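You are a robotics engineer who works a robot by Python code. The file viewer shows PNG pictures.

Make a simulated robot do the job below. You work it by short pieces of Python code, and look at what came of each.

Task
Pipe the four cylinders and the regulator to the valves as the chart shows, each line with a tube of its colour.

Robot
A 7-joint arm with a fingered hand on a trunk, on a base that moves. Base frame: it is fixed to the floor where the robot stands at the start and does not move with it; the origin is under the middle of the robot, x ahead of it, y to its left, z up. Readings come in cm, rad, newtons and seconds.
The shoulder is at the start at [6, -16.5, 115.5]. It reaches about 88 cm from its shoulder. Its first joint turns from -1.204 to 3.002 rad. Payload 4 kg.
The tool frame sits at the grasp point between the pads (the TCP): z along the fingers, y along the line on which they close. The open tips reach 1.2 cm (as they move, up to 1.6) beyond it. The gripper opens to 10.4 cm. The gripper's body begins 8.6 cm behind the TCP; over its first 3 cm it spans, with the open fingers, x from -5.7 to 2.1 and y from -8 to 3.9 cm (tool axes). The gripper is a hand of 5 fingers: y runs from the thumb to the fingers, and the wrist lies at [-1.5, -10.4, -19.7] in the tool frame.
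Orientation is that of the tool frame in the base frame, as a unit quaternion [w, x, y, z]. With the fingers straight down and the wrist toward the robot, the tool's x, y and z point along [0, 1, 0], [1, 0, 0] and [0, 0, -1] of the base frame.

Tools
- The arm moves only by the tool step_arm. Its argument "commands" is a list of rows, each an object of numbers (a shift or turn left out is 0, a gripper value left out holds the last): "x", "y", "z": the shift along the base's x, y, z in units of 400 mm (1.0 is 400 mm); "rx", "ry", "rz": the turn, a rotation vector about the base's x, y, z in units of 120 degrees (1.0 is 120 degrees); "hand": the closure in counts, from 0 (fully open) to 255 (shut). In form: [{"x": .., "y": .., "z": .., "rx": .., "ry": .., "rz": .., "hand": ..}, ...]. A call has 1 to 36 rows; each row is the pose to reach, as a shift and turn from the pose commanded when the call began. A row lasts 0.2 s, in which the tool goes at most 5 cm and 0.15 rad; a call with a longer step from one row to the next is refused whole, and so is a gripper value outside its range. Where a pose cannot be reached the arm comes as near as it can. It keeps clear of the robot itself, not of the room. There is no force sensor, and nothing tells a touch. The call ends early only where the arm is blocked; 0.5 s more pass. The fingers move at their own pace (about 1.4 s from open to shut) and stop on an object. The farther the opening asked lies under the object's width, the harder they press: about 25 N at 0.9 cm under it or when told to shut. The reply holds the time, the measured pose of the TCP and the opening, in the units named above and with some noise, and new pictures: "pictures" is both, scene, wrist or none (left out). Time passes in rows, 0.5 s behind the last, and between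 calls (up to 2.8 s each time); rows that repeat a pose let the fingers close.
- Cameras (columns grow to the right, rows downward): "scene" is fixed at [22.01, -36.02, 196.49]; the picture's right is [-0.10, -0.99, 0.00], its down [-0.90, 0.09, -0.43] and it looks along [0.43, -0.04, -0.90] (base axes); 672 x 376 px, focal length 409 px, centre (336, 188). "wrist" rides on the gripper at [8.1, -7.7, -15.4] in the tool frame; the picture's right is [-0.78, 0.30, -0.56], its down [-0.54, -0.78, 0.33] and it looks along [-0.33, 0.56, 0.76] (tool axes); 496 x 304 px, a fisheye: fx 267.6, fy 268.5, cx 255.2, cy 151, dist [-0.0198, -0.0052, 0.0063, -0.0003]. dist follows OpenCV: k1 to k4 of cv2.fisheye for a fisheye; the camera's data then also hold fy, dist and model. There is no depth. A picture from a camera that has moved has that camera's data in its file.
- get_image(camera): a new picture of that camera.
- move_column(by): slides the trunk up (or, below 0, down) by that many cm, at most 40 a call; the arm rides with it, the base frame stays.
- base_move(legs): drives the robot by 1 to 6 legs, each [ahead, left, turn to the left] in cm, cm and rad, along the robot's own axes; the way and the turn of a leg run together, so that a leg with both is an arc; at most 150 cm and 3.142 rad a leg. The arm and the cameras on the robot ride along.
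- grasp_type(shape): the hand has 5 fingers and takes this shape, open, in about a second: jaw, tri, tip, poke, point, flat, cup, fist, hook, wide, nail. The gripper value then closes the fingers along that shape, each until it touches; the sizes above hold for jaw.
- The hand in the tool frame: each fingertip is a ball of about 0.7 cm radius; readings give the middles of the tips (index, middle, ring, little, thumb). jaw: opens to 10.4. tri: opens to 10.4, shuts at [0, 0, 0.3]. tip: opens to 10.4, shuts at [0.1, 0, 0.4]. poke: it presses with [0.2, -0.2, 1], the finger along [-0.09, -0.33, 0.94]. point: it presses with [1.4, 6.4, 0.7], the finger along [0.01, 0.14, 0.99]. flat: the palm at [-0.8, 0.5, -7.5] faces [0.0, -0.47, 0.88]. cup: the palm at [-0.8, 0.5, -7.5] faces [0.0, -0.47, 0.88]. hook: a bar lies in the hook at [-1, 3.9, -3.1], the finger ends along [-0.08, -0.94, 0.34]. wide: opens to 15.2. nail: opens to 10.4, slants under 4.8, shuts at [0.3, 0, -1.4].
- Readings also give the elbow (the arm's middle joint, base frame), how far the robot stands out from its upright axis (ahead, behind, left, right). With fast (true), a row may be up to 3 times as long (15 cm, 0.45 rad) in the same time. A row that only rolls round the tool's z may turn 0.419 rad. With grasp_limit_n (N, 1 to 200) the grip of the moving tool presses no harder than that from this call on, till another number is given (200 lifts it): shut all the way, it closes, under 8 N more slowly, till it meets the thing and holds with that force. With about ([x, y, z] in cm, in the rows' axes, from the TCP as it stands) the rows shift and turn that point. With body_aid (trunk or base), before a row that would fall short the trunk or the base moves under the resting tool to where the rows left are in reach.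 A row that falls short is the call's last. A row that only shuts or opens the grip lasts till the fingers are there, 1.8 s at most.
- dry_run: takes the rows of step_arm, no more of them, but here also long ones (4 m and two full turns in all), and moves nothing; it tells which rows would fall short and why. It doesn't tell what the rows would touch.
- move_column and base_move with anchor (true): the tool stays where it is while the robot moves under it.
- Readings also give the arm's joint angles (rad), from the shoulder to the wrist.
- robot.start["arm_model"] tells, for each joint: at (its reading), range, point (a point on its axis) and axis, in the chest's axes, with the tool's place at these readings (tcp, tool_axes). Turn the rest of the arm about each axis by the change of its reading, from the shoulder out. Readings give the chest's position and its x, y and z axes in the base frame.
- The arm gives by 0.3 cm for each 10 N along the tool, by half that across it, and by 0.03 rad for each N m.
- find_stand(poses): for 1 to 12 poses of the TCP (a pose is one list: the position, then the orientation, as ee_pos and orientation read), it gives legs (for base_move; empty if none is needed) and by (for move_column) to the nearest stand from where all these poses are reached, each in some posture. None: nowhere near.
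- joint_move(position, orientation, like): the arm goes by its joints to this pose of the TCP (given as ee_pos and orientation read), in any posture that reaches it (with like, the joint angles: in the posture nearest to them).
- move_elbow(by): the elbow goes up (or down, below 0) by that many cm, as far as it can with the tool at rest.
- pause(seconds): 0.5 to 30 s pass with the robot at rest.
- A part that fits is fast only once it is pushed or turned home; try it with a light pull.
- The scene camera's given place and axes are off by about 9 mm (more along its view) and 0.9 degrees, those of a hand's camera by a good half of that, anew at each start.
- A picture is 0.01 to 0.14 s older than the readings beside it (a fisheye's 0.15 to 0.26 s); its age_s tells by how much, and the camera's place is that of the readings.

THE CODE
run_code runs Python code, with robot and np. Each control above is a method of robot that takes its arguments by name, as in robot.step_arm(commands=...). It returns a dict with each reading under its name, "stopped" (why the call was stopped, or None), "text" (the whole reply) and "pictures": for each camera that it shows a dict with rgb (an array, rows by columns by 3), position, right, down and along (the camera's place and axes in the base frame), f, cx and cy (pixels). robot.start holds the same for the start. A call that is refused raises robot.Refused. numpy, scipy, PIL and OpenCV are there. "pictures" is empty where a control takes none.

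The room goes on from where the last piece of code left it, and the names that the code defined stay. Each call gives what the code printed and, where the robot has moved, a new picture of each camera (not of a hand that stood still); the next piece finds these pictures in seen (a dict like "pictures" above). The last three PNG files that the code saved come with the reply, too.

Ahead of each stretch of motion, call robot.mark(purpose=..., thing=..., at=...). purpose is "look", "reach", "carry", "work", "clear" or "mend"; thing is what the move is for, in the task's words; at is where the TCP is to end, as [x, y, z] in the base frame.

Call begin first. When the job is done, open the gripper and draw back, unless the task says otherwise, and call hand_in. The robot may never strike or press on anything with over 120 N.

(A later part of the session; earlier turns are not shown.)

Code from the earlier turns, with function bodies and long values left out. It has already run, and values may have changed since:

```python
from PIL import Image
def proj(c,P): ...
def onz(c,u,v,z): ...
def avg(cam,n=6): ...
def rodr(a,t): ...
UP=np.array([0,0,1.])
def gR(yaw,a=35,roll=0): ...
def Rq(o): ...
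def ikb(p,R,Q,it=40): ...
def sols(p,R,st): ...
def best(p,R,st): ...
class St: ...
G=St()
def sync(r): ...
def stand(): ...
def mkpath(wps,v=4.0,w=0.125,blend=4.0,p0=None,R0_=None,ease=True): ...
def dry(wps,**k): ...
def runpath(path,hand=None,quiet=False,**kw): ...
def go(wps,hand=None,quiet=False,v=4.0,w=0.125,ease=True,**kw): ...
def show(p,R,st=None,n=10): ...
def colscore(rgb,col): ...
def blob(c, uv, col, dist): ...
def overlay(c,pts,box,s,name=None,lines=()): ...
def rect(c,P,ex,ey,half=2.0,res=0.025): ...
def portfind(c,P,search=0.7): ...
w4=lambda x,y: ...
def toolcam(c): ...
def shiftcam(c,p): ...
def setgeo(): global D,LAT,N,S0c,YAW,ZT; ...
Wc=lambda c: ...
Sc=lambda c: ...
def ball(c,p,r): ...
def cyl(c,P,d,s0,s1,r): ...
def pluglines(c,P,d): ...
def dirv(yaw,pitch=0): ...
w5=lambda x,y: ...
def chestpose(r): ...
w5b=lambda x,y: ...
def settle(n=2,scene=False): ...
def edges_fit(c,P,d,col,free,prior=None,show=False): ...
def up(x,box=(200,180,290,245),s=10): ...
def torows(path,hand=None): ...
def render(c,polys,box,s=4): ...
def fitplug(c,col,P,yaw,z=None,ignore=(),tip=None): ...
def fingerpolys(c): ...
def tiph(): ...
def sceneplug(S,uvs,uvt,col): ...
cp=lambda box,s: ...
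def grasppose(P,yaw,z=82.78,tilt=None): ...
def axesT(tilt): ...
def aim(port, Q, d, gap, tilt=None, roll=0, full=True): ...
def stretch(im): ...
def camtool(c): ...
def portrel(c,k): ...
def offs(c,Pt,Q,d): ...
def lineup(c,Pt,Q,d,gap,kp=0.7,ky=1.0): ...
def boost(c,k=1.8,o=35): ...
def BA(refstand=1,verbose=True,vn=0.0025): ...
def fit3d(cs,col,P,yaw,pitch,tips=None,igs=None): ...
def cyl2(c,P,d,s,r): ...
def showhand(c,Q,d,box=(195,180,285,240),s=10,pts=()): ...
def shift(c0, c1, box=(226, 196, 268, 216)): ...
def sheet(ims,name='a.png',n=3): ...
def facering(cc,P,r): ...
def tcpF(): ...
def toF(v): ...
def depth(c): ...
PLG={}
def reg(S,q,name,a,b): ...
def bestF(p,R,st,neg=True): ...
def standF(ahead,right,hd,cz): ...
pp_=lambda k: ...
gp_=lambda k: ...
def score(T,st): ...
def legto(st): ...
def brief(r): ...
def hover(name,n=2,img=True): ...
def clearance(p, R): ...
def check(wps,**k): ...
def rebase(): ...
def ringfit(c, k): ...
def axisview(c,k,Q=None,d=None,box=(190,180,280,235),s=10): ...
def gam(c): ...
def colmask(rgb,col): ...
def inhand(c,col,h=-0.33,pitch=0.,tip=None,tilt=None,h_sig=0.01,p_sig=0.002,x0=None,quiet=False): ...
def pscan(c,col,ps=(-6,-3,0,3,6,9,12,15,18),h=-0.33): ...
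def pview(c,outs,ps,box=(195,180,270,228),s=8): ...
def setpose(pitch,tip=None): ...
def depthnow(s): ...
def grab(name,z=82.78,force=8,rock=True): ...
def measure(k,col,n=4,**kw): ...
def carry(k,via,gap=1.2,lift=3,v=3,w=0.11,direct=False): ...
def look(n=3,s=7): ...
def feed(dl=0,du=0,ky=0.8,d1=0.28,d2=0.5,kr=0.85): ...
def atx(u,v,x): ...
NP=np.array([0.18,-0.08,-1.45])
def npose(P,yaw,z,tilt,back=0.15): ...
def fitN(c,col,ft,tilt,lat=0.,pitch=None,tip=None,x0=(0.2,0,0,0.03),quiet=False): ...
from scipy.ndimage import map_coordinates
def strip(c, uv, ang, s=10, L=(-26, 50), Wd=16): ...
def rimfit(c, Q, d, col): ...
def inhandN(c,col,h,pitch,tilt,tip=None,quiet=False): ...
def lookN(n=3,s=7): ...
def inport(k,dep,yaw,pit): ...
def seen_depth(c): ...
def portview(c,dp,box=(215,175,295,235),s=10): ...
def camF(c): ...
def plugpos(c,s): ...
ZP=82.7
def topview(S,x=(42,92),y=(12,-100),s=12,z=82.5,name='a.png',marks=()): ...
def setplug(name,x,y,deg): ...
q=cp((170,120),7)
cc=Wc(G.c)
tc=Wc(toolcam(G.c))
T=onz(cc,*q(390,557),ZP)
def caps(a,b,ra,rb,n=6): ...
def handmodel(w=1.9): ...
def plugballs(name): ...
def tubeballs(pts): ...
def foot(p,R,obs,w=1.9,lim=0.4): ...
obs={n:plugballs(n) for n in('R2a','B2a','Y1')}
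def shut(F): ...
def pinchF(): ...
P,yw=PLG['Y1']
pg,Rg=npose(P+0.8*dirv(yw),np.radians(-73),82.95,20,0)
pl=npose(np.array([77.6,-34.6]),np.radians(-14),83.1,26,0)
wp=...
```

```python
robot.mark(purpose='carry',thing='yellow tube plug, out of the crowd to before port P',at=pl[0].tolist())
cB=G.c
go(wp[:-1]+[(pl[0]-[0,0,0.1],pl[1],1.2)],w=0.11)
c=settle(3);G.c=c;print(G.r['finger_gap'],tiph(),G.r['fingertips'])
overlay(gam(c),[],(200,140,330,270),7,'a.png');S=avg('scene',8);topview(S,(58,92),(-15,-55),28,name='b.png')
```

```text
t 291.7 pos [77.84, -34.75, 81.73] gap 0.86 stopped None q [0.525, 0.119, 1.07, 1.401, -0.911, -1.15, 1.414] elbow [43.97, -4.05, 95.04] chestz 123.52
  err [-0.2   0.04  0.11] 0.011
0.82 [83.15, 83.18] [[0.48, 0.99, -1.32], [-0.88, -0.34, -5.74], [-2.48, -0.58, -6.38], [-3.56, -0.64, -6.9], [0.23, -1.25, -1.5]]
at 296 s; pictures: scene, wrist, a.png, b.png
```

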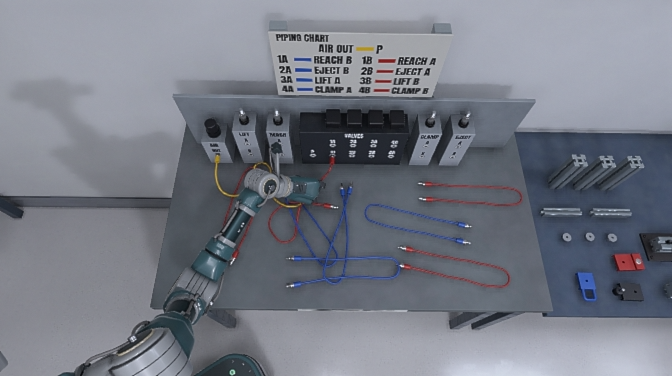

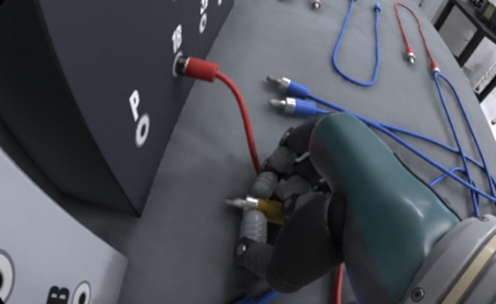

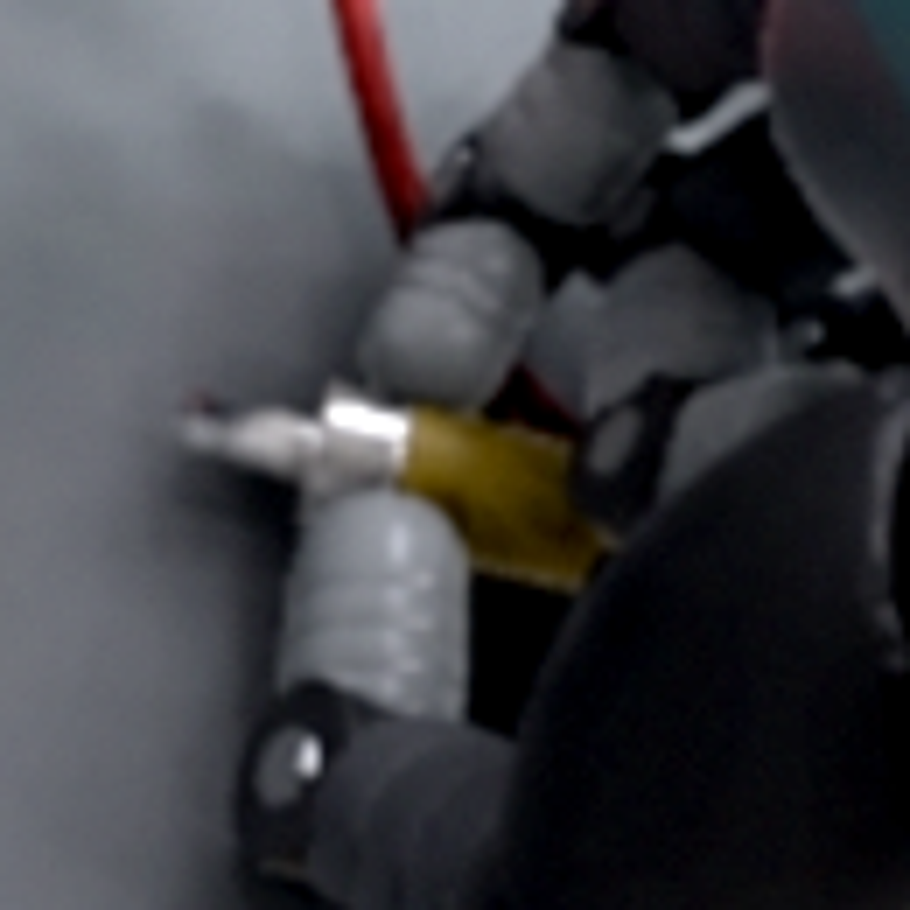

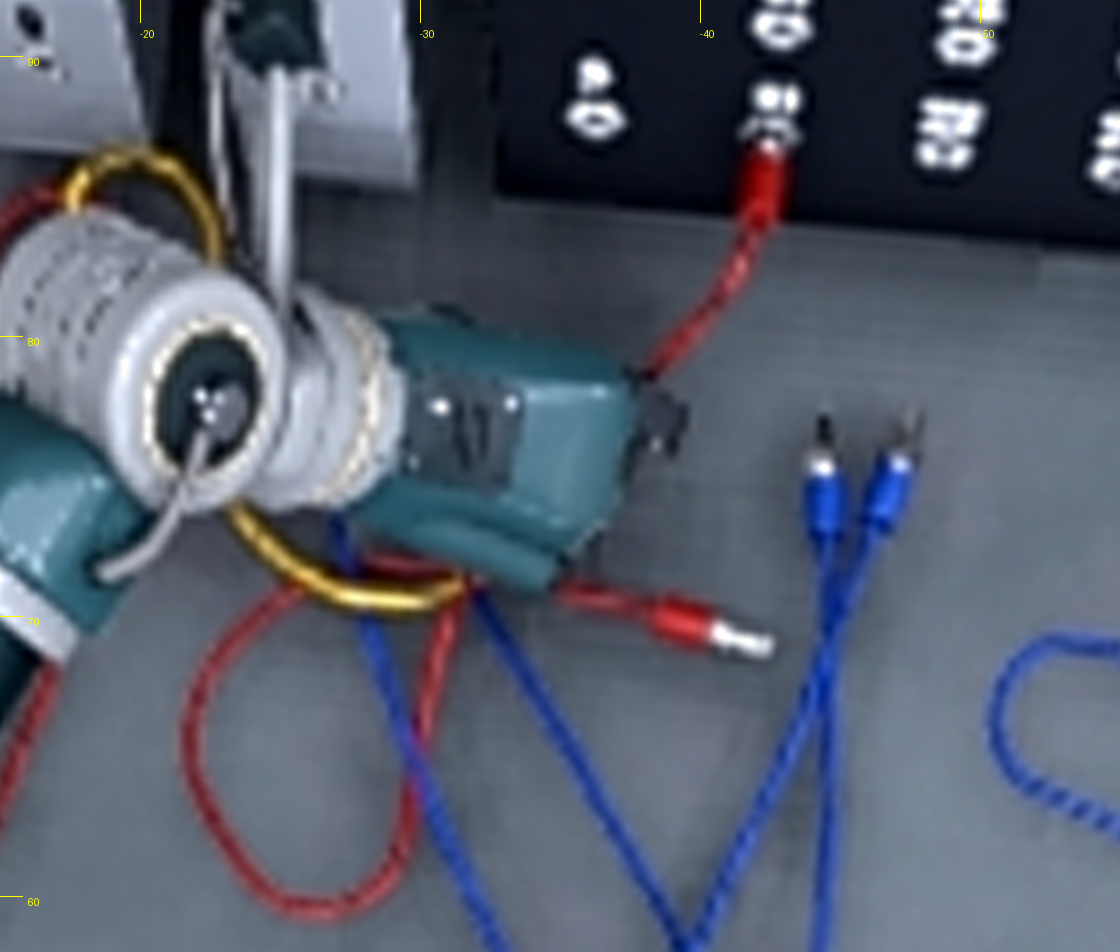

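```python
pl=npose(np.array([81.0,-33.9]),np.radians(-6),83.0,31,0)
wp=[npose(np.array([78.2,-34.5]),np.radians(-12),84.3,27,0)+(1.2,),npose(np.array([80.8,-34.0]),np.radians(-6),84.2,30,0)+(2,),pl+(1.0,)]
if check(wp):
    robot.mark(purpose='carry',thing='yellow tube plug, clear of the red tube before port P',at=pl[0].tolist())
    go(wp);c=settle(3);G.c=c;print(G.r['finger_gap'],tiph(),G.r['fingertips'])
    overlay(gam(c),[],(200,140,330,270),7,'a.png');Image.fromarray(gam(c)['rgb']).resize((992,608),Image.LANCZOS).save('b.png')
```

```text
6 rows, clearance 2.0 every row is in reach
t 298.0 pos [81.52, -33.98, 81.85] gap 0.61 stopped None q [0.511, 0.136, 1.052, 1.365, -0.792, -1.014, 1.356] elbow [44.38, -4.53, 94.75] chestz 123.52
  err [-0.06  0.06  0.19] 0.006
0.62 [83.18, 83.21] [[0.36, 0.95, -1.34], [-0.94, -0.36, -5.35], [-2.52, -0.61, -6.22], [-3.79, -0.7, -6.73], [0.3, -1.39, -1.42]]
at 299 s; pictures: scene, wrist, a.png, b.png
```

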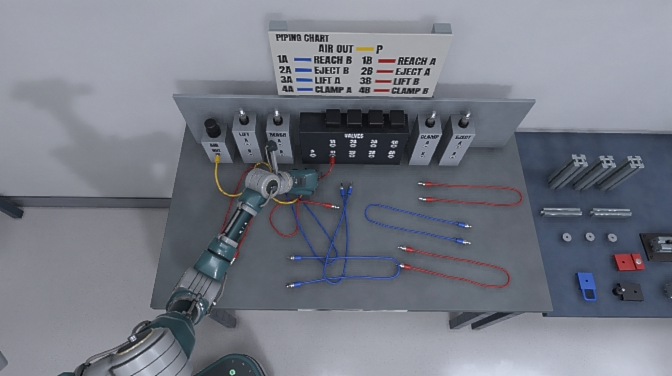

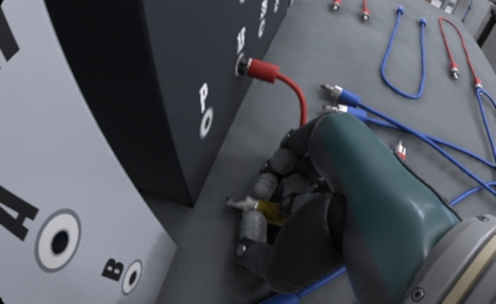

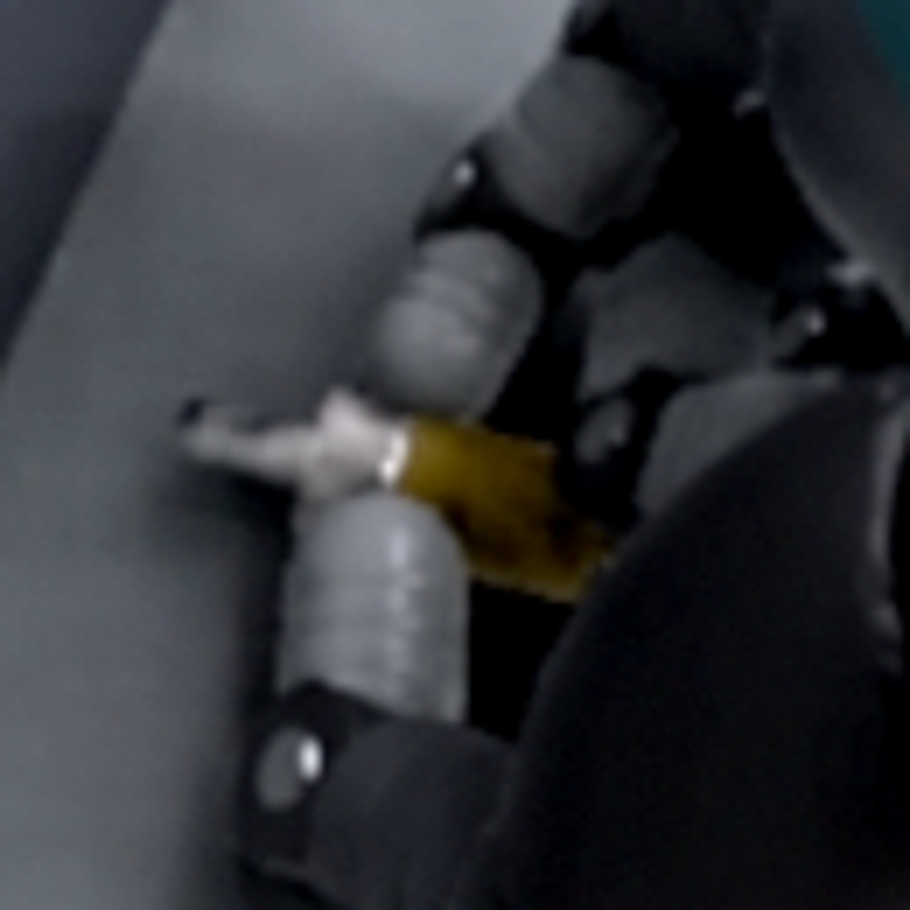

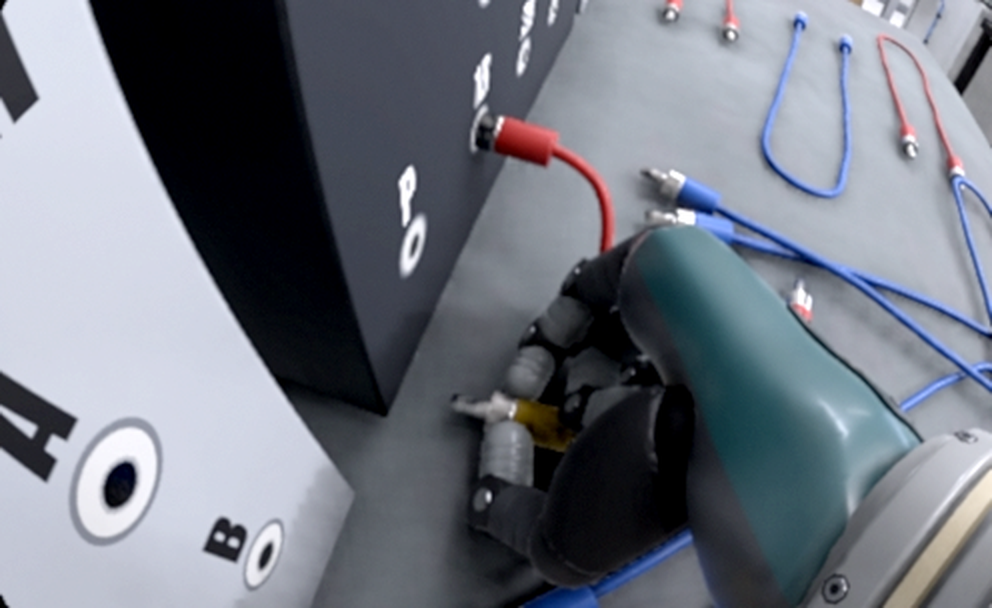

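```python
cc=Wc(G.c);q=cp((200,140),7);T=onz(cc,*q(178,432),ZP);P=onz(cc,*q(497,512),ZP);yw=np.arctan2(*(T-P)[[1,0]]);P=T-3.07*dirv(yw);print(P,np.degrees(yw));PLG['Y1']=(P,yw)
pg,Rg=npose(P,yw-0.03,83.25,31,0.3)
robot.mark(purpose='reach',thing='yellow tube plug, by its sleeve',at=pg.tolist())
runpath([(G.p+[0,0,0.2],G.R)],hand=[200],quiet=True)
go([(pg,Rg)],v=1.0,w=0.07,quiet=True)
c=settle(4);G.c=c;cc=Wc(c);tc=Wc(toolcam(c));print(tiph(),np.array(G.r['ee_pos'])-G.p)
P2,y2=fitplug(cc,'Y',P,yw,ZP,ignore=[ball(tc,np.array(G.r['fingertips'][4]),.9)]);print(P2,np.degrees(y2))
overlay(gam(c),[],(200,140,330,270),7,'a.png',pluglines(cc,P2,dirv(y2)))
```

```text
[ 80.  -33.6  82.7] -2.128664696720224
[83.12, 83.4] [-0.08 -0.04  0.01]
[ 78.97 -34.26  82.7 ] -26.332834396744147
at 302 s; pictures: scene, wrist, a.png
```

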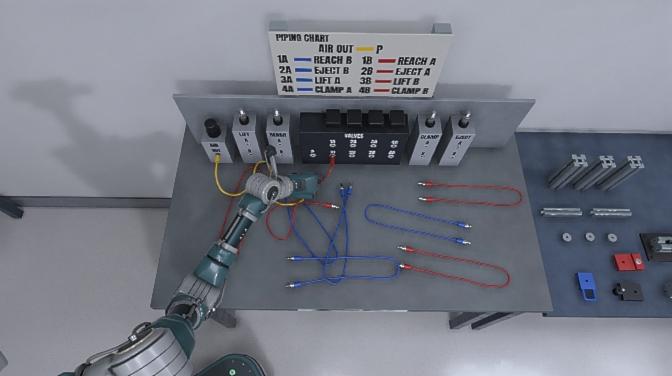

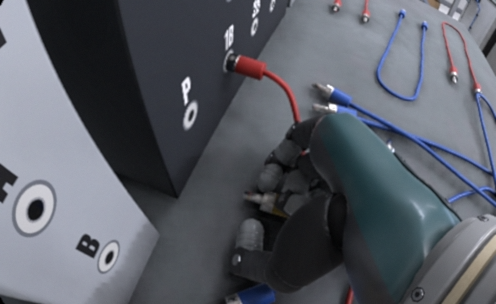

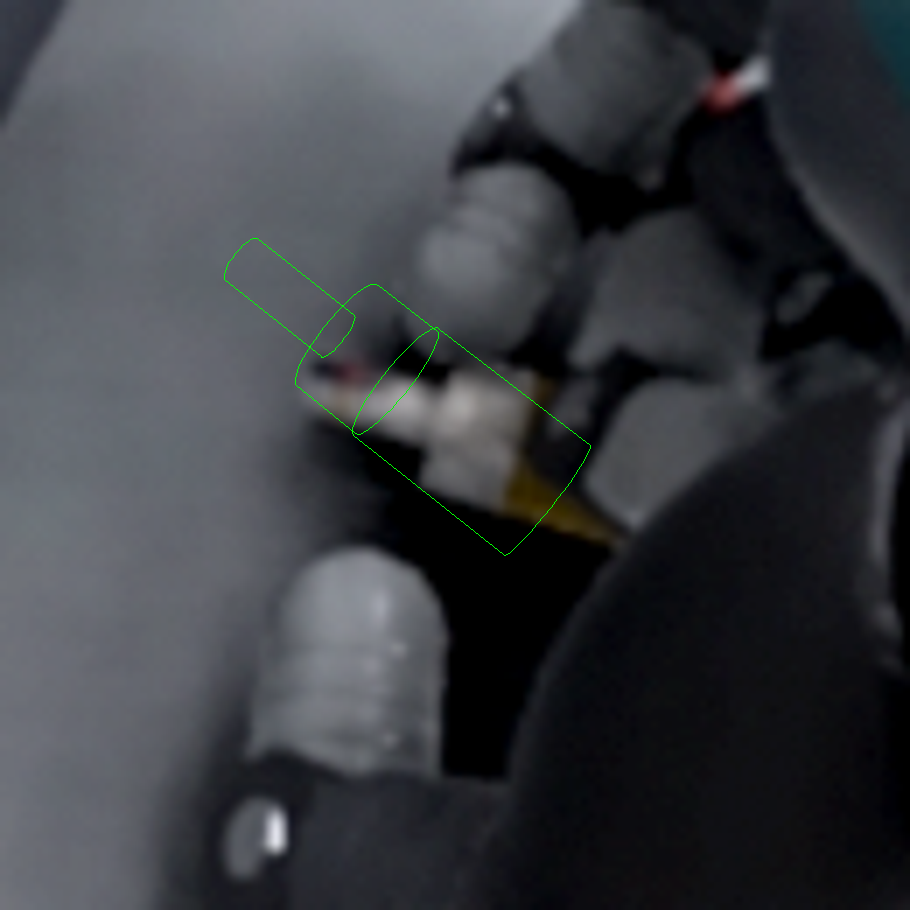

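```python
cc=Wc(G.c);q=cp((200,140),7);T=onz(cc,*q(305,385),ZP);print(T)
P=T-3.07*dirv(-0.05);ph,Rh=npose(P,-0.05,85.0,31,0.3)
robot.mark(purpose='mend',thing='yellow tube plug, by its sleeve',at=ph.tolist())
go([(G.p+[0,0,1.5],G.R,1.0),(ph,Rh,1.5)],quiet=True)
c=settle(6);G.c=c;cc=Wc(c)
overlay(gam(c),[],(190,130,340,280),7,'a.png',pluglines(cc,P,dirv(-0.05)));S=avg('scene',8);topview(S,(58,92),(-15,-55),28,name='b.png')
```

```text
[ 80.72 -34.42  82.7 ]
at 304 s; pictures: scene, wrist, a.png, b.png
```

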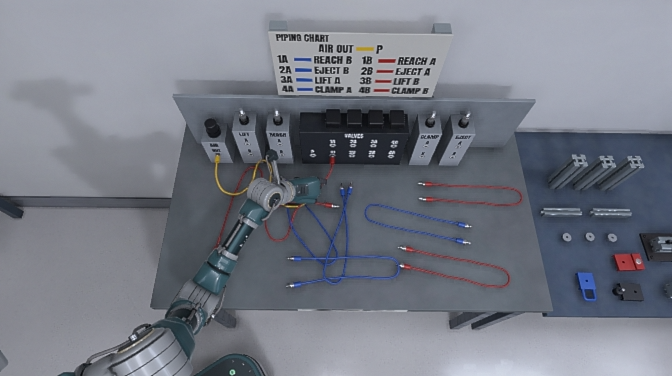

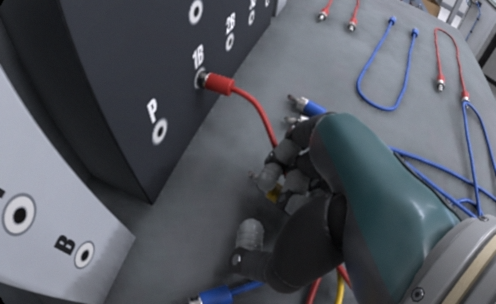

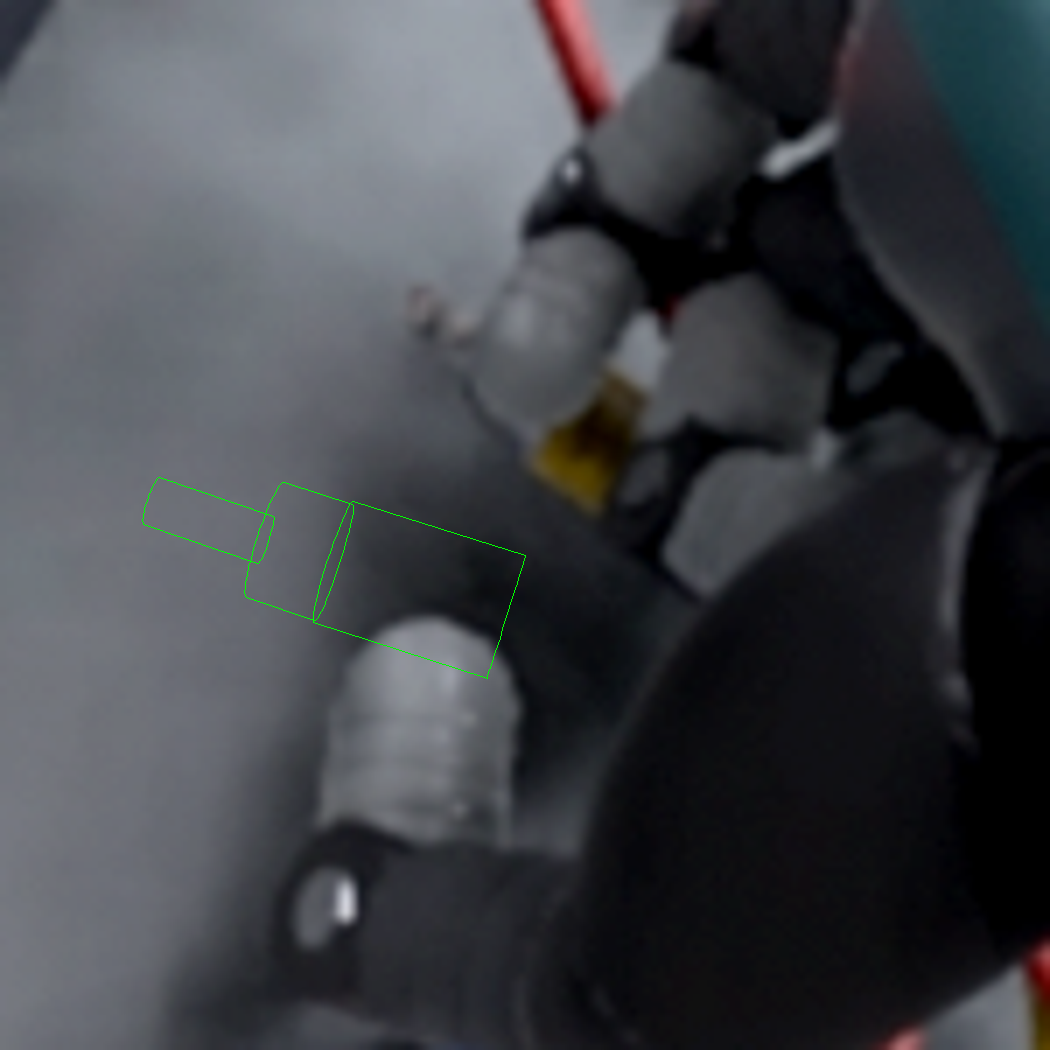

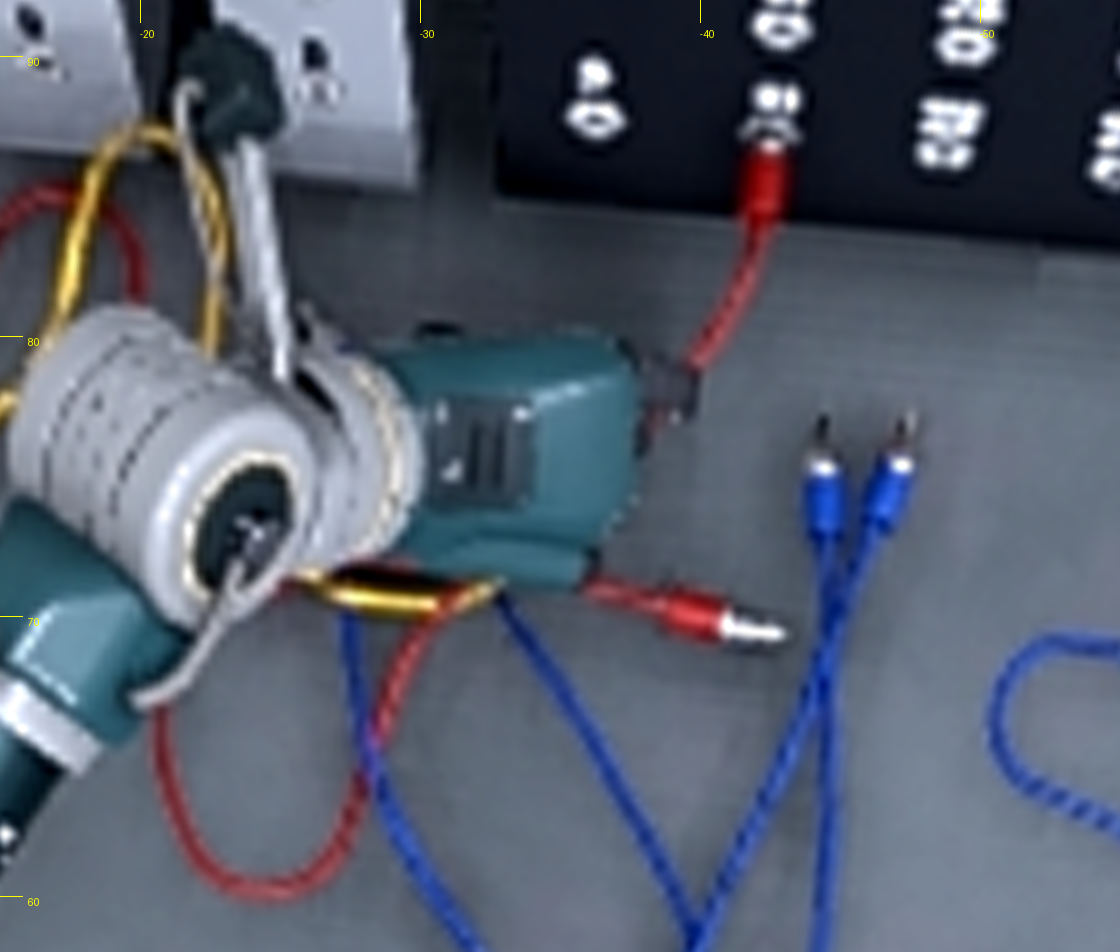

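```python
cc=Wc(G.c);q=cp((190,130),7);sc_=Sc(S)
T=onz(cc,*q(412,298),ZP);P=onz(cc,*q(612,452),ZP);yw=np.arctan2(*(T-P)[[1,0]]);print(T,P,np.degrees(yw),np.linalg.norm(T-P))
red=colscore(S['rgb'],'R')
def height_on(uv,score,zs=np.arange(82.2,88.5,0.1)):
    pts=np.array([onz(cc,*uv,z) for z in zs]);u=proj(sc_,pts);v=map_coordinates(score,[u[:,1],u[:,0]],order=1);return pts[v.argmax()],round(v.max())
for uv in[(245,96),(256,105),q(530,0),q(590,100),q(672,308)]:print(height_on(uv,red),onz(cc,*uv,82.3))
c=avg('wrist',12);g_=dict(c);g_['rgb']=(255*np.clip((c['rgb'].astype(float)-4)/150,0,1)**0.6).astype(np.uint8)
P=T-3.07*dirv(yw);overlay(g_,[],(225,120,325,220),10,'a.png',pluglines(cc,P,dirv(yw)))
```

```text
[ 78.66 -37.73  82.7 ] [ 76.   -36.45  82.7 ] -25.678941343262295 2.9545867542773356
(array([ 80.23, -41.53,  87.2 ]), 33) [ 81.36 -46.53  82.3 ]
(array([ 79.24, -41.15,  86.9 ]), 40) [ 79.96 -45.63  82.3 ]
(array([ 78.13, -40.17,  85.5 ]), 39) [ 78.36 -42.82  82.3 ]
(array([ 77.22, -39.48,  84.9 ]), -2) [ 77.26 -41.45  82.3 ]
(array([ 75.73, -38.11,  83.3 ]), -6) [ 75.66 -38.73  82.3 ]
at 304 s; pictures: a.png
```

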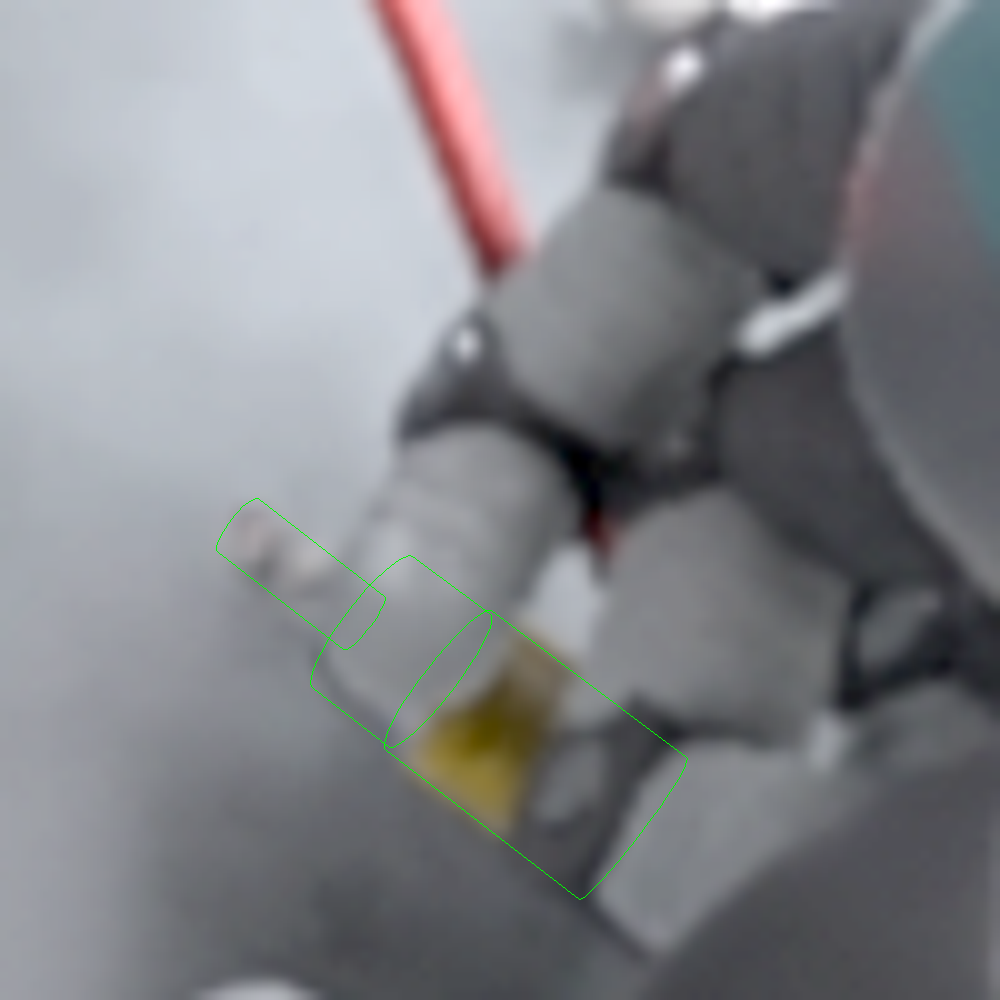

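```python
PLG['Y1']=(P,yw);yh=yw+0.1
wp=[npose(P+[0,1.2,0],yh+0.1,84.7,30,-1.9)+(1.5,),npose(P,yh,84.3,30,-1.9)+(0.8,),npose(P,yh,83.3,30,-1.6)+(0.8,),npose(P,yh,83.1,30,0.0)+(0.8,)]
if check(wp):
    robot.mark(purpose='mend',thing='yellow tube plug, by its sleeve',at=wp[-1][0].tolist())
    go(wp,quiet=True);c=settle(6);G.c=c;print(tiph(),np.array(G.r['ee_pos'])-G.p)
    def gm(c,hi=150):g_=dict(c);g_['rgb']=(255*np.clip((c['rgb'].astype(float)-4)/hi,0,1)**0.6).astype(np.uint8);return g_
    overlay(gm(c),[],(200,130,330,260),8,'a.png',pluglines(Wc(c),P,dirv(yw)))
```

```text
9 rows, clearance 3.1 every row is in reach
[84.04, 84.07] [ 0.29 -0.15  0.86]
at 307 s; pictures: scene, wrist, a.png
```

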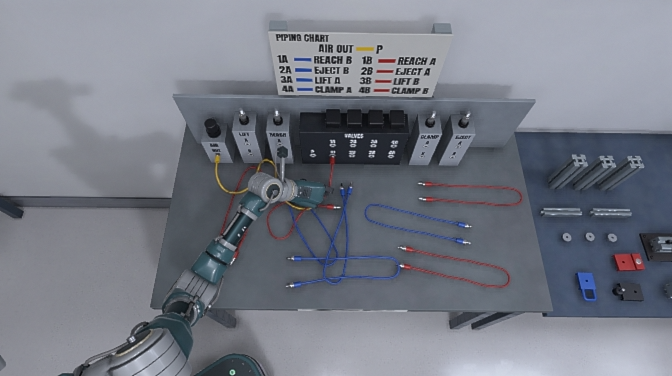

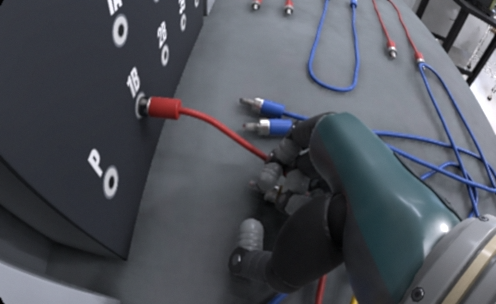

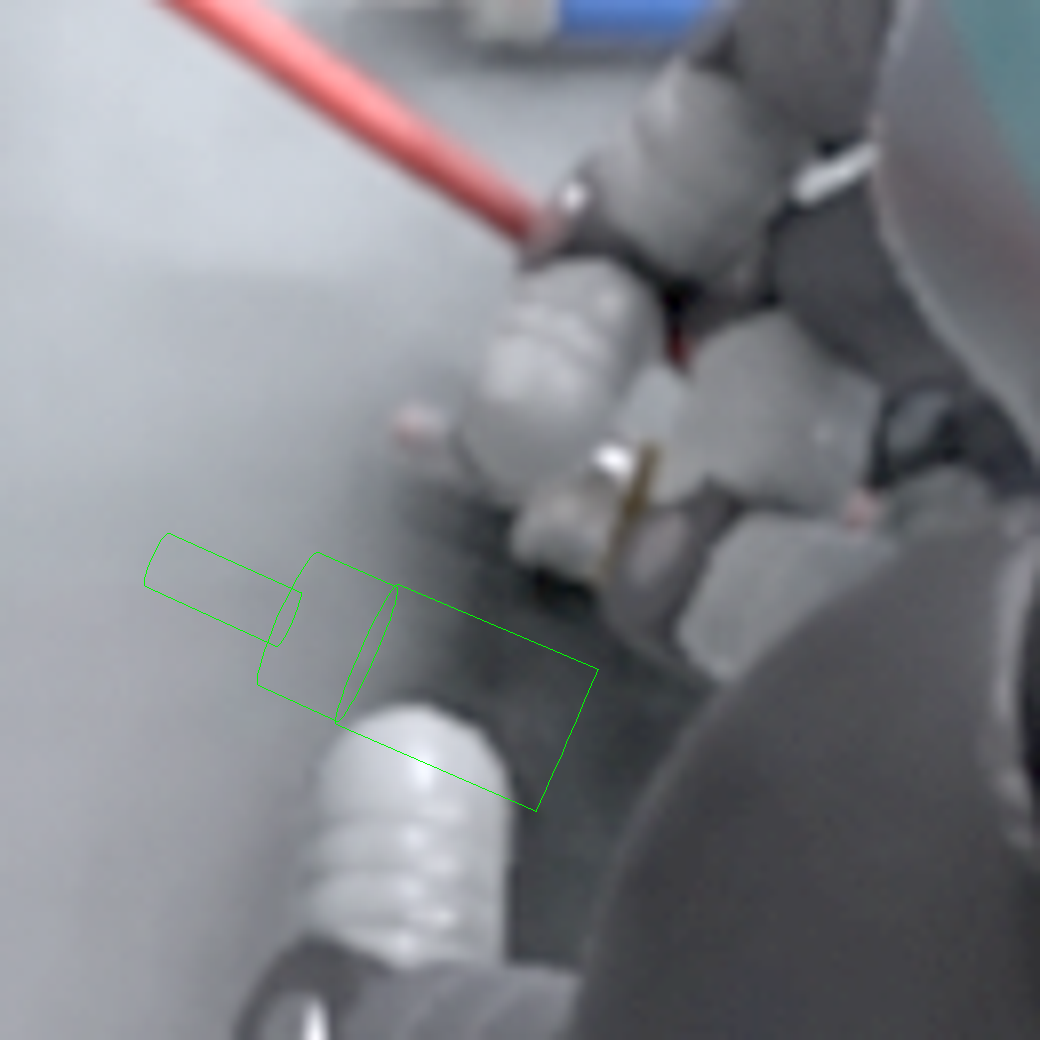

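```python
p1=np.array(G.r['ee_pos'])+[0,0,2.0];p2=p1+[-2.2,-2.0,1.5]
robot.mark(purpose='mend',thing='yellow tube plug, by its sleeve',at=p2.tolist())
go([(p1,G.R,1.5),(p2,gR(np.radians(-30),30),1.5)],quiet=True)
c=settle(6);G.c=c;overlay(gm(c,190),[],(170,100,350,280),6,'a.png');S=avg('scene',8);topview(S,(58,92),(-15,-55),28,name='b.png')
```

```text
at 309 s; pictures: scene, wrist, a.png, b.png
```

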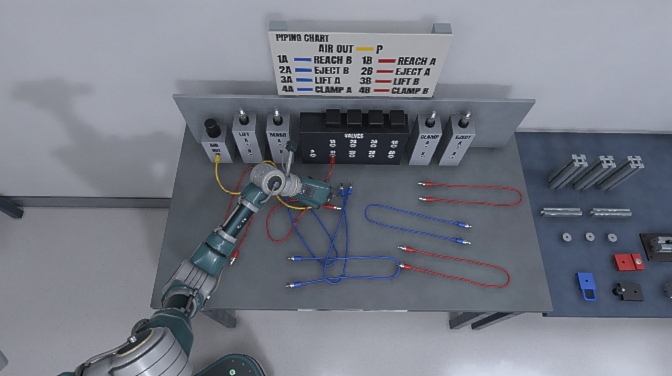

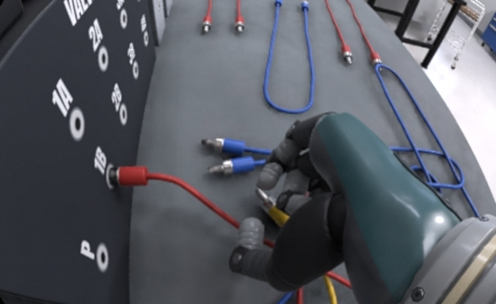

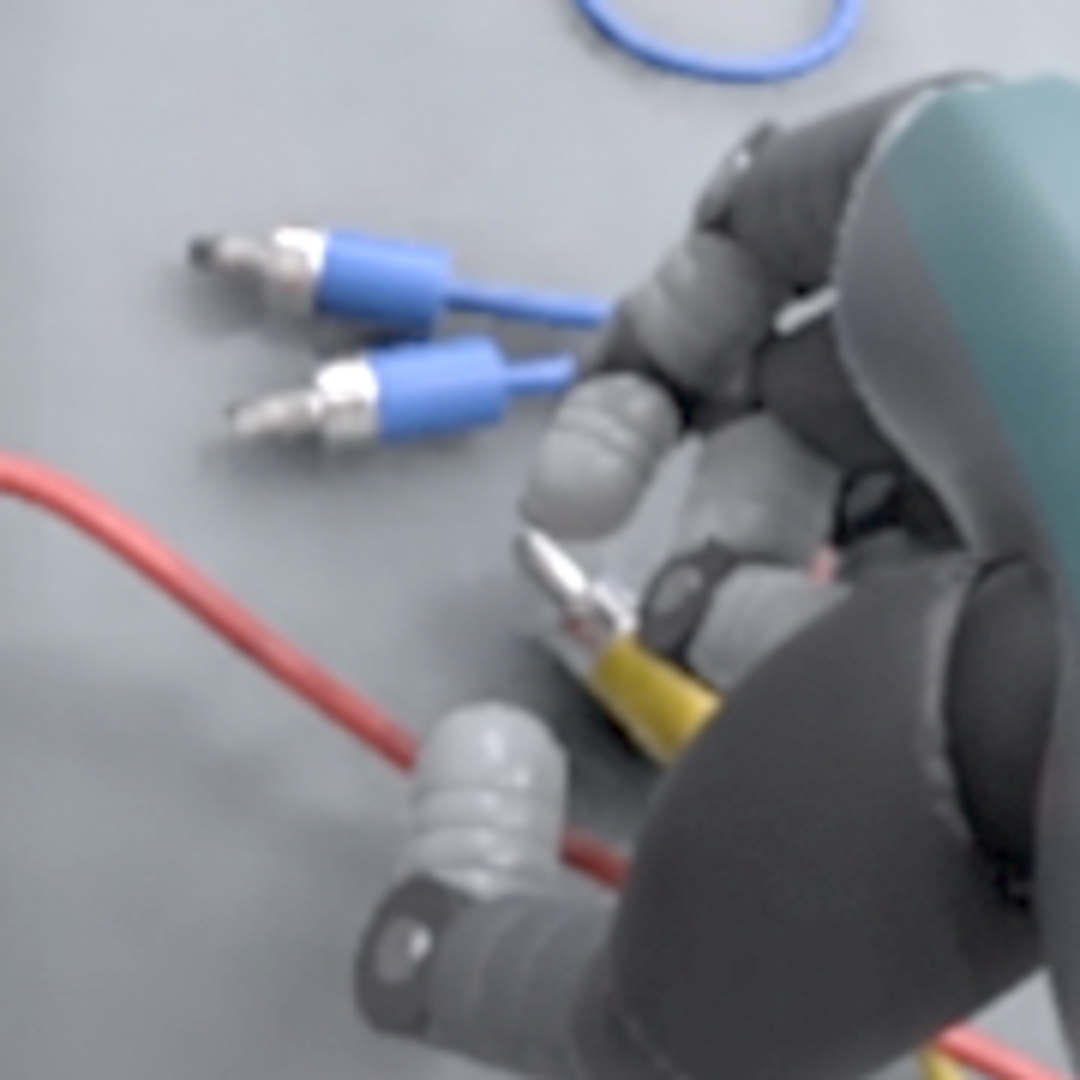

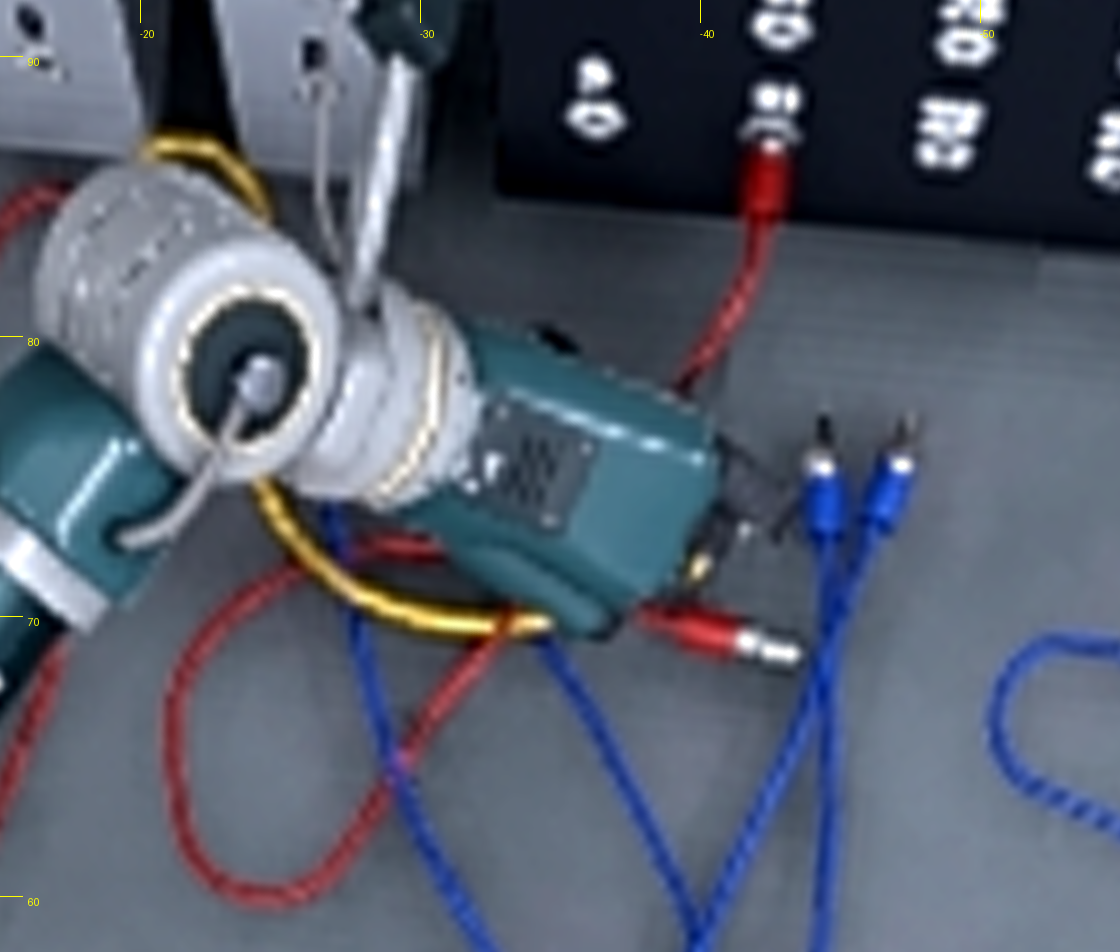

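```python
cc=Wc(G.c);q=cp((170,100),6)
T=onz(cc,*q(524,533),ZP);Rm=onz(cc,*q(612,662),ZP);yw=np.arctan2(*(T-Rm)[[1,0]]);P=Rm-0.97*dirv(yw);print(T,Rm,np.linalg.norm(T-Rm),P,np.degrees(yw));PLG['Y1']=(P,yw)
def tv(x,y,x1=92,y0=-15,s=28):return np.array([x1-y/s,y0-x/s,ZP])
A,Bq=tv(710,637),tv(800,655);A[:2]-=[0.1,0];setplug('R2a',A[0],A[1],np.degrees(np.arctan2(*(Bq-A)[[1,0]])));print(PLG['R2a'])
for nm,a,b in(('B2a',(438,388),(228,425)),('B2b',(383,283),(190,250))):
    A=onz(cc,*q(*a),ZP);Bq=onz(cc,*q(*b),ZP);PLG[nm]=fitplug(cc,'B',A,np.arctan2(*(Bq-A)[[1,0]]),ZP,tip=q(*b));print(nm,PLG[nm][0],np.degrees(PLG[nm][1]))
sc_=Sc(S);red=colscore(S['rgb'],'R');print([height_on(q(*u),red) for u in((100,520),(250,640),(400,750))],[onz(cc,*q(595,860),z) for z in(82.5,83.2,84)])
obs={n:plugballs(n) for n in('R2a','B2a','Y1')}
for tl in(22,26,30):
  for yd in(-30,-38,-46):
    for f in(0.2,0.6,1.0):print(tl,yd,f,foot(*npose(P+f*dirv(yw),np.radians(yd),82.9,tl,0),obs,lim=.25))
```

```text
[ 72.84 -41.83  82.7 ] [ 72.05 -39.6   82.7 ] 2.36013500840164 [ 71.73 -38.69  82.7 ] -70.47410390292683
(array([ 69.15, -40.36,  82.7 ]), np.float64(-1.7381063841291464))
B2a [ 73.72 -44.46  82.7 ] 1.9566687503420188
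B2b [ 74.15 -46.57  82.7 ] -20.16375755224761
[(array([ 78.65, -40.97,  86.7 ]), 43), (array([ 77.08, -39.51,  85.9 ]), 18), (array([ 75.8 , -37.05,  88.4 ]), -12)] [array([ 72.95, -36.85,  82.5 ]), array([ 73.09, -36.7 ,  83.2 ]), array([ 73.25, -36.52,  84.  ])]
22 -30 0.2 [(-0.24, 'index', 'R2a'), (-0.06, 'thumb', 'Y1'), (0.01, 'mid', 'R2a'), (0.06, 'index', 'Y1')]
22 -30 0.6 [(-0.12, 'thumb', 'Y1'), (-0.08, 'index', 'R2a'), (0.01, 'mid', 'R2a'), (0.16, 'index', 'Y1')]
22 -30 1.0 [(-0.11, 'thumb', 'Y1'), (0.01, 'mid', 'R2a'), (0.17, 'index', 'R2a')]
22 -38 0.2 [(-0.49, 'index', 'R2a'), (0.04, 'thumb', 'Y1'), (0.05, 'mid', 'R2a'), (0.21, 'index', 'Y1')]
22 -38 0.6 [(-0.38, 'index', 'R2a'), (0.01, 'mid', 'R2a'), (0.04, 'thumb', 'Y1')]
22 -38 1.0 [(-0.21, 'index', 'R2a'), (0.01, 'mid', 'R2a'), (0.04, 'thumb', 'Y1')]
22 -46 0.2 [(-0.68, 'index', 'R2a'), (0.15, 'thumb', 'Y1'), (0.16, 'mid', 'R2a')]
22 -46 0.6 [(-0.58, 'index', 'R2a'), (0.05, 'mid', 'R2a'), (0.16, 'thumb', 'Y1')]
22 -46 1.0 [(-0.48, 'index', 'R2a'), (0.0, 'mid', 'R2a'), (0.16, 'thumb', 'Y1'), (0.22, 'mid', 'Y1')]
26 -30 0.2 [(-0.28, 'index', 'R2a'), (-0.11, 'mid', 'R2a'), (-0.07, 'thumb', 'Y1'), (0.06, 'index', 'Y1')]
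26 -30 0.6 [(-0.13, 'index', 'R2a'), (-0.12, 'mid', 'R2a'), (-0.12, 'thumb', 'Y1'), (0.16, 'index', 'Y1')]
26 -30 1.0 [(-0.13, 'mid', 'R2a'), (-0.11, 'thumb', 'Y1'), (0.11, 'index', 'R2a')]
26 -38 0.2 [(-0.52, 'index', 'R2a'), (-0.05, 'mid', 'R2a'), (0.04, 'thumb', 'Y1'), (0.18, 'index', 'Y1')]
26 -38 0.6 [(-0.43, 'index', 'R2a'), (-0.12, 'mid', 'R2a'), (0.03, 'thumb', 'Y1')]
26 -38 1.0 [(-0.26, 'index', 'R2a'), (-0.13, 'mid', 'R2a'), (0.04, 'thumb', 'Y1'), (0.24, 'mid', 'Y1')]
26 -46 0.2 [(-0.7, 'index', 'R2a'), (0.08, 'mid', 'R2a'), (0.15, 'thumb', 'Y1')]
26 -46 0.6 [(-0.61, 'index', 'R2a'), (-0.06, 'mid', 'R2a'), (0.16, 'thumb', 'Y1'), (0.19, 'mid', 'Y1')]
26 -46 1.0 [(-0.52, 'index', 'R2a'), (-0.13, 'mid', 'R2a'), (0.13, 'mid', 'Y1'), (0.16, 'thumb', 'Y1')]
30 -30 0.2 [(-0.33, 'index', 'R2a'), (-0.24, 'mid', 'R2a'), (-0.07, 'thumb', 'Y1'), (0.03, 'index', 'Y1')]
30 -30 0.6 [(-0.26, 'mid', 'R2a'), (-0.18, 'index', 'R2a'), (-0.12, 'thumb', 'Y1'), (0.16, 'index', 'Y1')]
30 -30 1.0 [(-0.27, 'mid', 'R2a'), (-0.11, 'thumb', 'Y1'), (0.06, 'index', 'R2a'), (0.22, 'ring', 'R2a')]
30 -38 0.2 [(-0.56, 'index', 'R2a'), (-0.15, 'mid', 'R2a'), (0.04, 'thumb', 'Y1'), (0.15, 'index', 'Y1')]
30 -38 0.6 [(-0.47, 'index', 'R2a'), (-0.24, 'mid', 'R2a'), (0.03, 'thumb', 'Y1'), (0.21, 'mid', 'Y1')]
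30 -38 1.0 [(-0.31, 'index', 'R2a'), (-0.27, 'mid', 'R2a'), (0.04, 'thumb', 'Y1'), (0.16, 'mid', 'Y1')]
30 -46 0.2 [(-0.73, 'index', 'R2a'), (0.0, 'mid', 'R2a'), (0.15, 'thumb', 'Y1')]
30 -46 0.6 [(-0.65, 'index', 'R2a'), (-0.16, 'mid', 'R2a'), (0.12, 'mid', 'Y1'), (0.16, 'thumb', 'Y1')]
30 -46 1.0 [(-0.56, 'index', 'R2a'), (-0.26, 'mid', 'R2a'), (0.04, 'mid', 'Y1'), (0.16, 'thumb', 'Y1')]
at 309 s; pictures: none, as the robot has not moved
```

```python
def footmin(p,R,obs,w=1.9):
    f=foot(p,R,obs,w,lim=1.0);return (f[0] if f else (1.0,'',''))
def search(name,obs,tls,yds,fs,offs_=(-0.4,-0.2,0,0.2,0.4),w=1.9,top=1,z=82.9):
    P,yw=PLG[name];out=[]
    for tl in tls:
        for f in fs:
            res=[]
            for yd in yds:
                for o in offs_:
                    yh=np.radians(yd);pr=npose(P+f*dirv(yw)+o*np.cross(dirv(yh),UP),yh,z,tl,0);res.append((footmin(*pr,obs,w),yd,o,round(clearance(*pr),1)))
            res=[r for r in res if r[3]>0.3];res.sort(key=lambda r:-r[0][0]);print('tilt',tl,'f',f,res[:top])
search('Y1',obs,(20,24,28),(-30,-38,-46,-54,-62),(0.6,1.0,1.4),top=2)
```

```text
tilt 20 f 0.6 [((-0.02, 'index', 'R2a'), -30, -0.2, np.float64(4.6)), ((-0.12, 'thumb', 'Y1'), -30, 0, np.float64(4.6))]
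tilt 20 f 1.0 [((0.04, 'thumb', 'Y1'), -30, -0.2, np.float64(4.4)), ((-0.04, 'index', 'Y1'), -30, -0.4, np.float64(4.3))]
tilt 20 f 1.4 [((0.12, 'mid', 'R2a'), -30, -0.4, np.float64(4.1)), ((0.08, 'mid', 'R2a'), -38, -0.4, np.float64(3.3))]
tilt 24 f 0.6 [((-0.07, 'index', 'R2a'), -30, -0.2, np.float64(5.6)), ((-0.12, 'thumb', 'Y1'), -30, 0, np.float64(5.7))]
tilt 24 f 1.0 [((-0.06, 'mid', 'R2a'), -30, -0.4, np.float64(5.3)), ((-0.06, 'mid', 'R2a'), -30, -0.2, np.float64(5.4))]
tilt 24 f 1.4 [((-0.03, 'mid', 'R2a'), -30, -0.4, np.float64(5.1)), ((-0.04, 'mid', 'R2a'), -30, -0.2, np.float64(5.2))]
tilt 28 f 0.6 [((-0.19, 'mid', 'R2a'), -30, 0, np.float64(6.7)), ((-0.2, 'mid', 'R2a'), -30, -0.2, np.float64(6.6))]
tilt 28 f 1.0 [((-0.2, 'mid', 'R2a'), -30, -0.4, np.float64(6.3)), ((-0.2, 'mid', 'R2a'), -30, -0.2, np.float64(6.4))]
tilt 28 f 1.4 [((-0.19, 'mid', 'R2a'), -30, -0.4, np.float64(6.2)), ((-0.19, 'mid', 'R2a'), -30, -0.2, np.float64(6.3))]
at 309 s; pictures: none, as the robot has not moved
```

```python
def npose(P,yaw,z,tilt,back=0.15,roll=0):
    R=gR(yaw,tilt,0);R=rodr(dirv(yaw),-np.radians(roll))@R   # roll>0: index side up
    return np.r_[P[:2],z]-back*dirv(yaw)-R@NP,R
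def search(name,obs,tls,yds,fs,offs_=(-0.4,-0.2,0,0.2,0.4),w=1.9,top=1,z=82.88,rolls=(0,)):
    P,yw=PLG[name]
    for tl in tls:
      for ro in rolls:
        for f in fs:
            res=[]
            for yd in yds:
                for o in offs_:
                    yh=np.radians(yd);pr=npose(P+f*dirv(yw)+o*np.cross(dirv(yh),UP),yh,z+1.5*abs(np.sin(np.radians(ro))),tl,0,ro);res.append((footmin(*pr,obs,w),yd,o,float(round(clearance(*pr),1))))
            res=[r for r in res if r[3]>0.3];res.sort(key=lambda r:-r[0][0]);print('tilt',tl,'roll',ro,'f',f,res[:top])
p_,R_=npose(P,0,83,25,0,8);print(R_[:,1])
search('Y1',obs,(24,28),(-30,-38,-46,-54),(0.6,1.0,1.4),offs_=(-0.5,-0.35,-0.2,0),top=2,rolls=(7,))
```

```text
[ 0.   -0.99  0.14]
tilt 24 roll 7 f 0.6 [((0.13, 'index', 'R2a'), -38, -0.2, 3.7), ((0.02, 'thumb', 'Y1'), -30, -0.2, 4.8)]
tilt 24 roll 7 f 1.0 [((0.19, 'thumb', 'Y1'), -38, -0.2, 3.5), ((0.13, 'index', 'Y1'), -38, -0.35, 3.5)]
tilt 24 roll 7 f 1.4 [((0.23, 'index', 'Y1'), -38, -0.35, 3.3), ((0.2, 'thumb', 'Y1'), -38, -0.2, 3.4)]
tilt 28 roll 7 f 0.6 [((0.09, 'index', 'R2a'), -38, -0.2, 4.6), ((0.02, 'thumb', 'Y1'), -30, -0.2, 5.8)]
tilt 28 roll 7 f 1.0 [((0.19, 'thumb', 'Y1'), -38, -0.2, 4.5), ((0.13, 'index', 'Y1'), -38, -0.35, 4.4)]
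tilt 28 roll 7 f 1.4 [((0.19, 'mid', 'Y1'), -38, -0.2, 4.3), ((0.14, 'mid', 'Y1'), -38, -0.35, 4.2)]
at 309 s; pictures: none, as the robot has not moved
```

```python
def gpose(name,yd,f,o,tl,ro=0,z=82.88):
    P,yw=PLG[name];yh=np.radians(yd);return npose(P+f*dirv(yw)+o*np.cross(dirv(yh),UP),yh,z+1.5*abs(np.sin(np.radians(ro))),tl,0,ro)
pg,Rg=gpose('Y1',-39,0.8,-0.2,28,7)
if check([(pg+[0,0,1.3],Rg),(pg,Rg)]):
    robot.mark(purpose='reach',thing='yellow tube plug for P',at=pg.tolist())
    go([(pg+[0,0,1.5],Rg,1.5)],quiet=True);c=settle(6);G.c=c;print(tiph(),np.array(G.r['ee_pos'])-G.p);cc=Wc(c)
    overlay(gm(c,190),[],(200,130,330,260),8,'a.png',pluglines(cc,P,dirv(yw))+pluglines(cc,PLG['R2a'][0],dirv(PLG['R2a'][1])))
```

```text
4 rows, clearance 4.4 every row is in reach
[84.79, 84.46] [-0.09 -0.04  0.03]
at 311 s; pictures: scene, wrist, a.png
```

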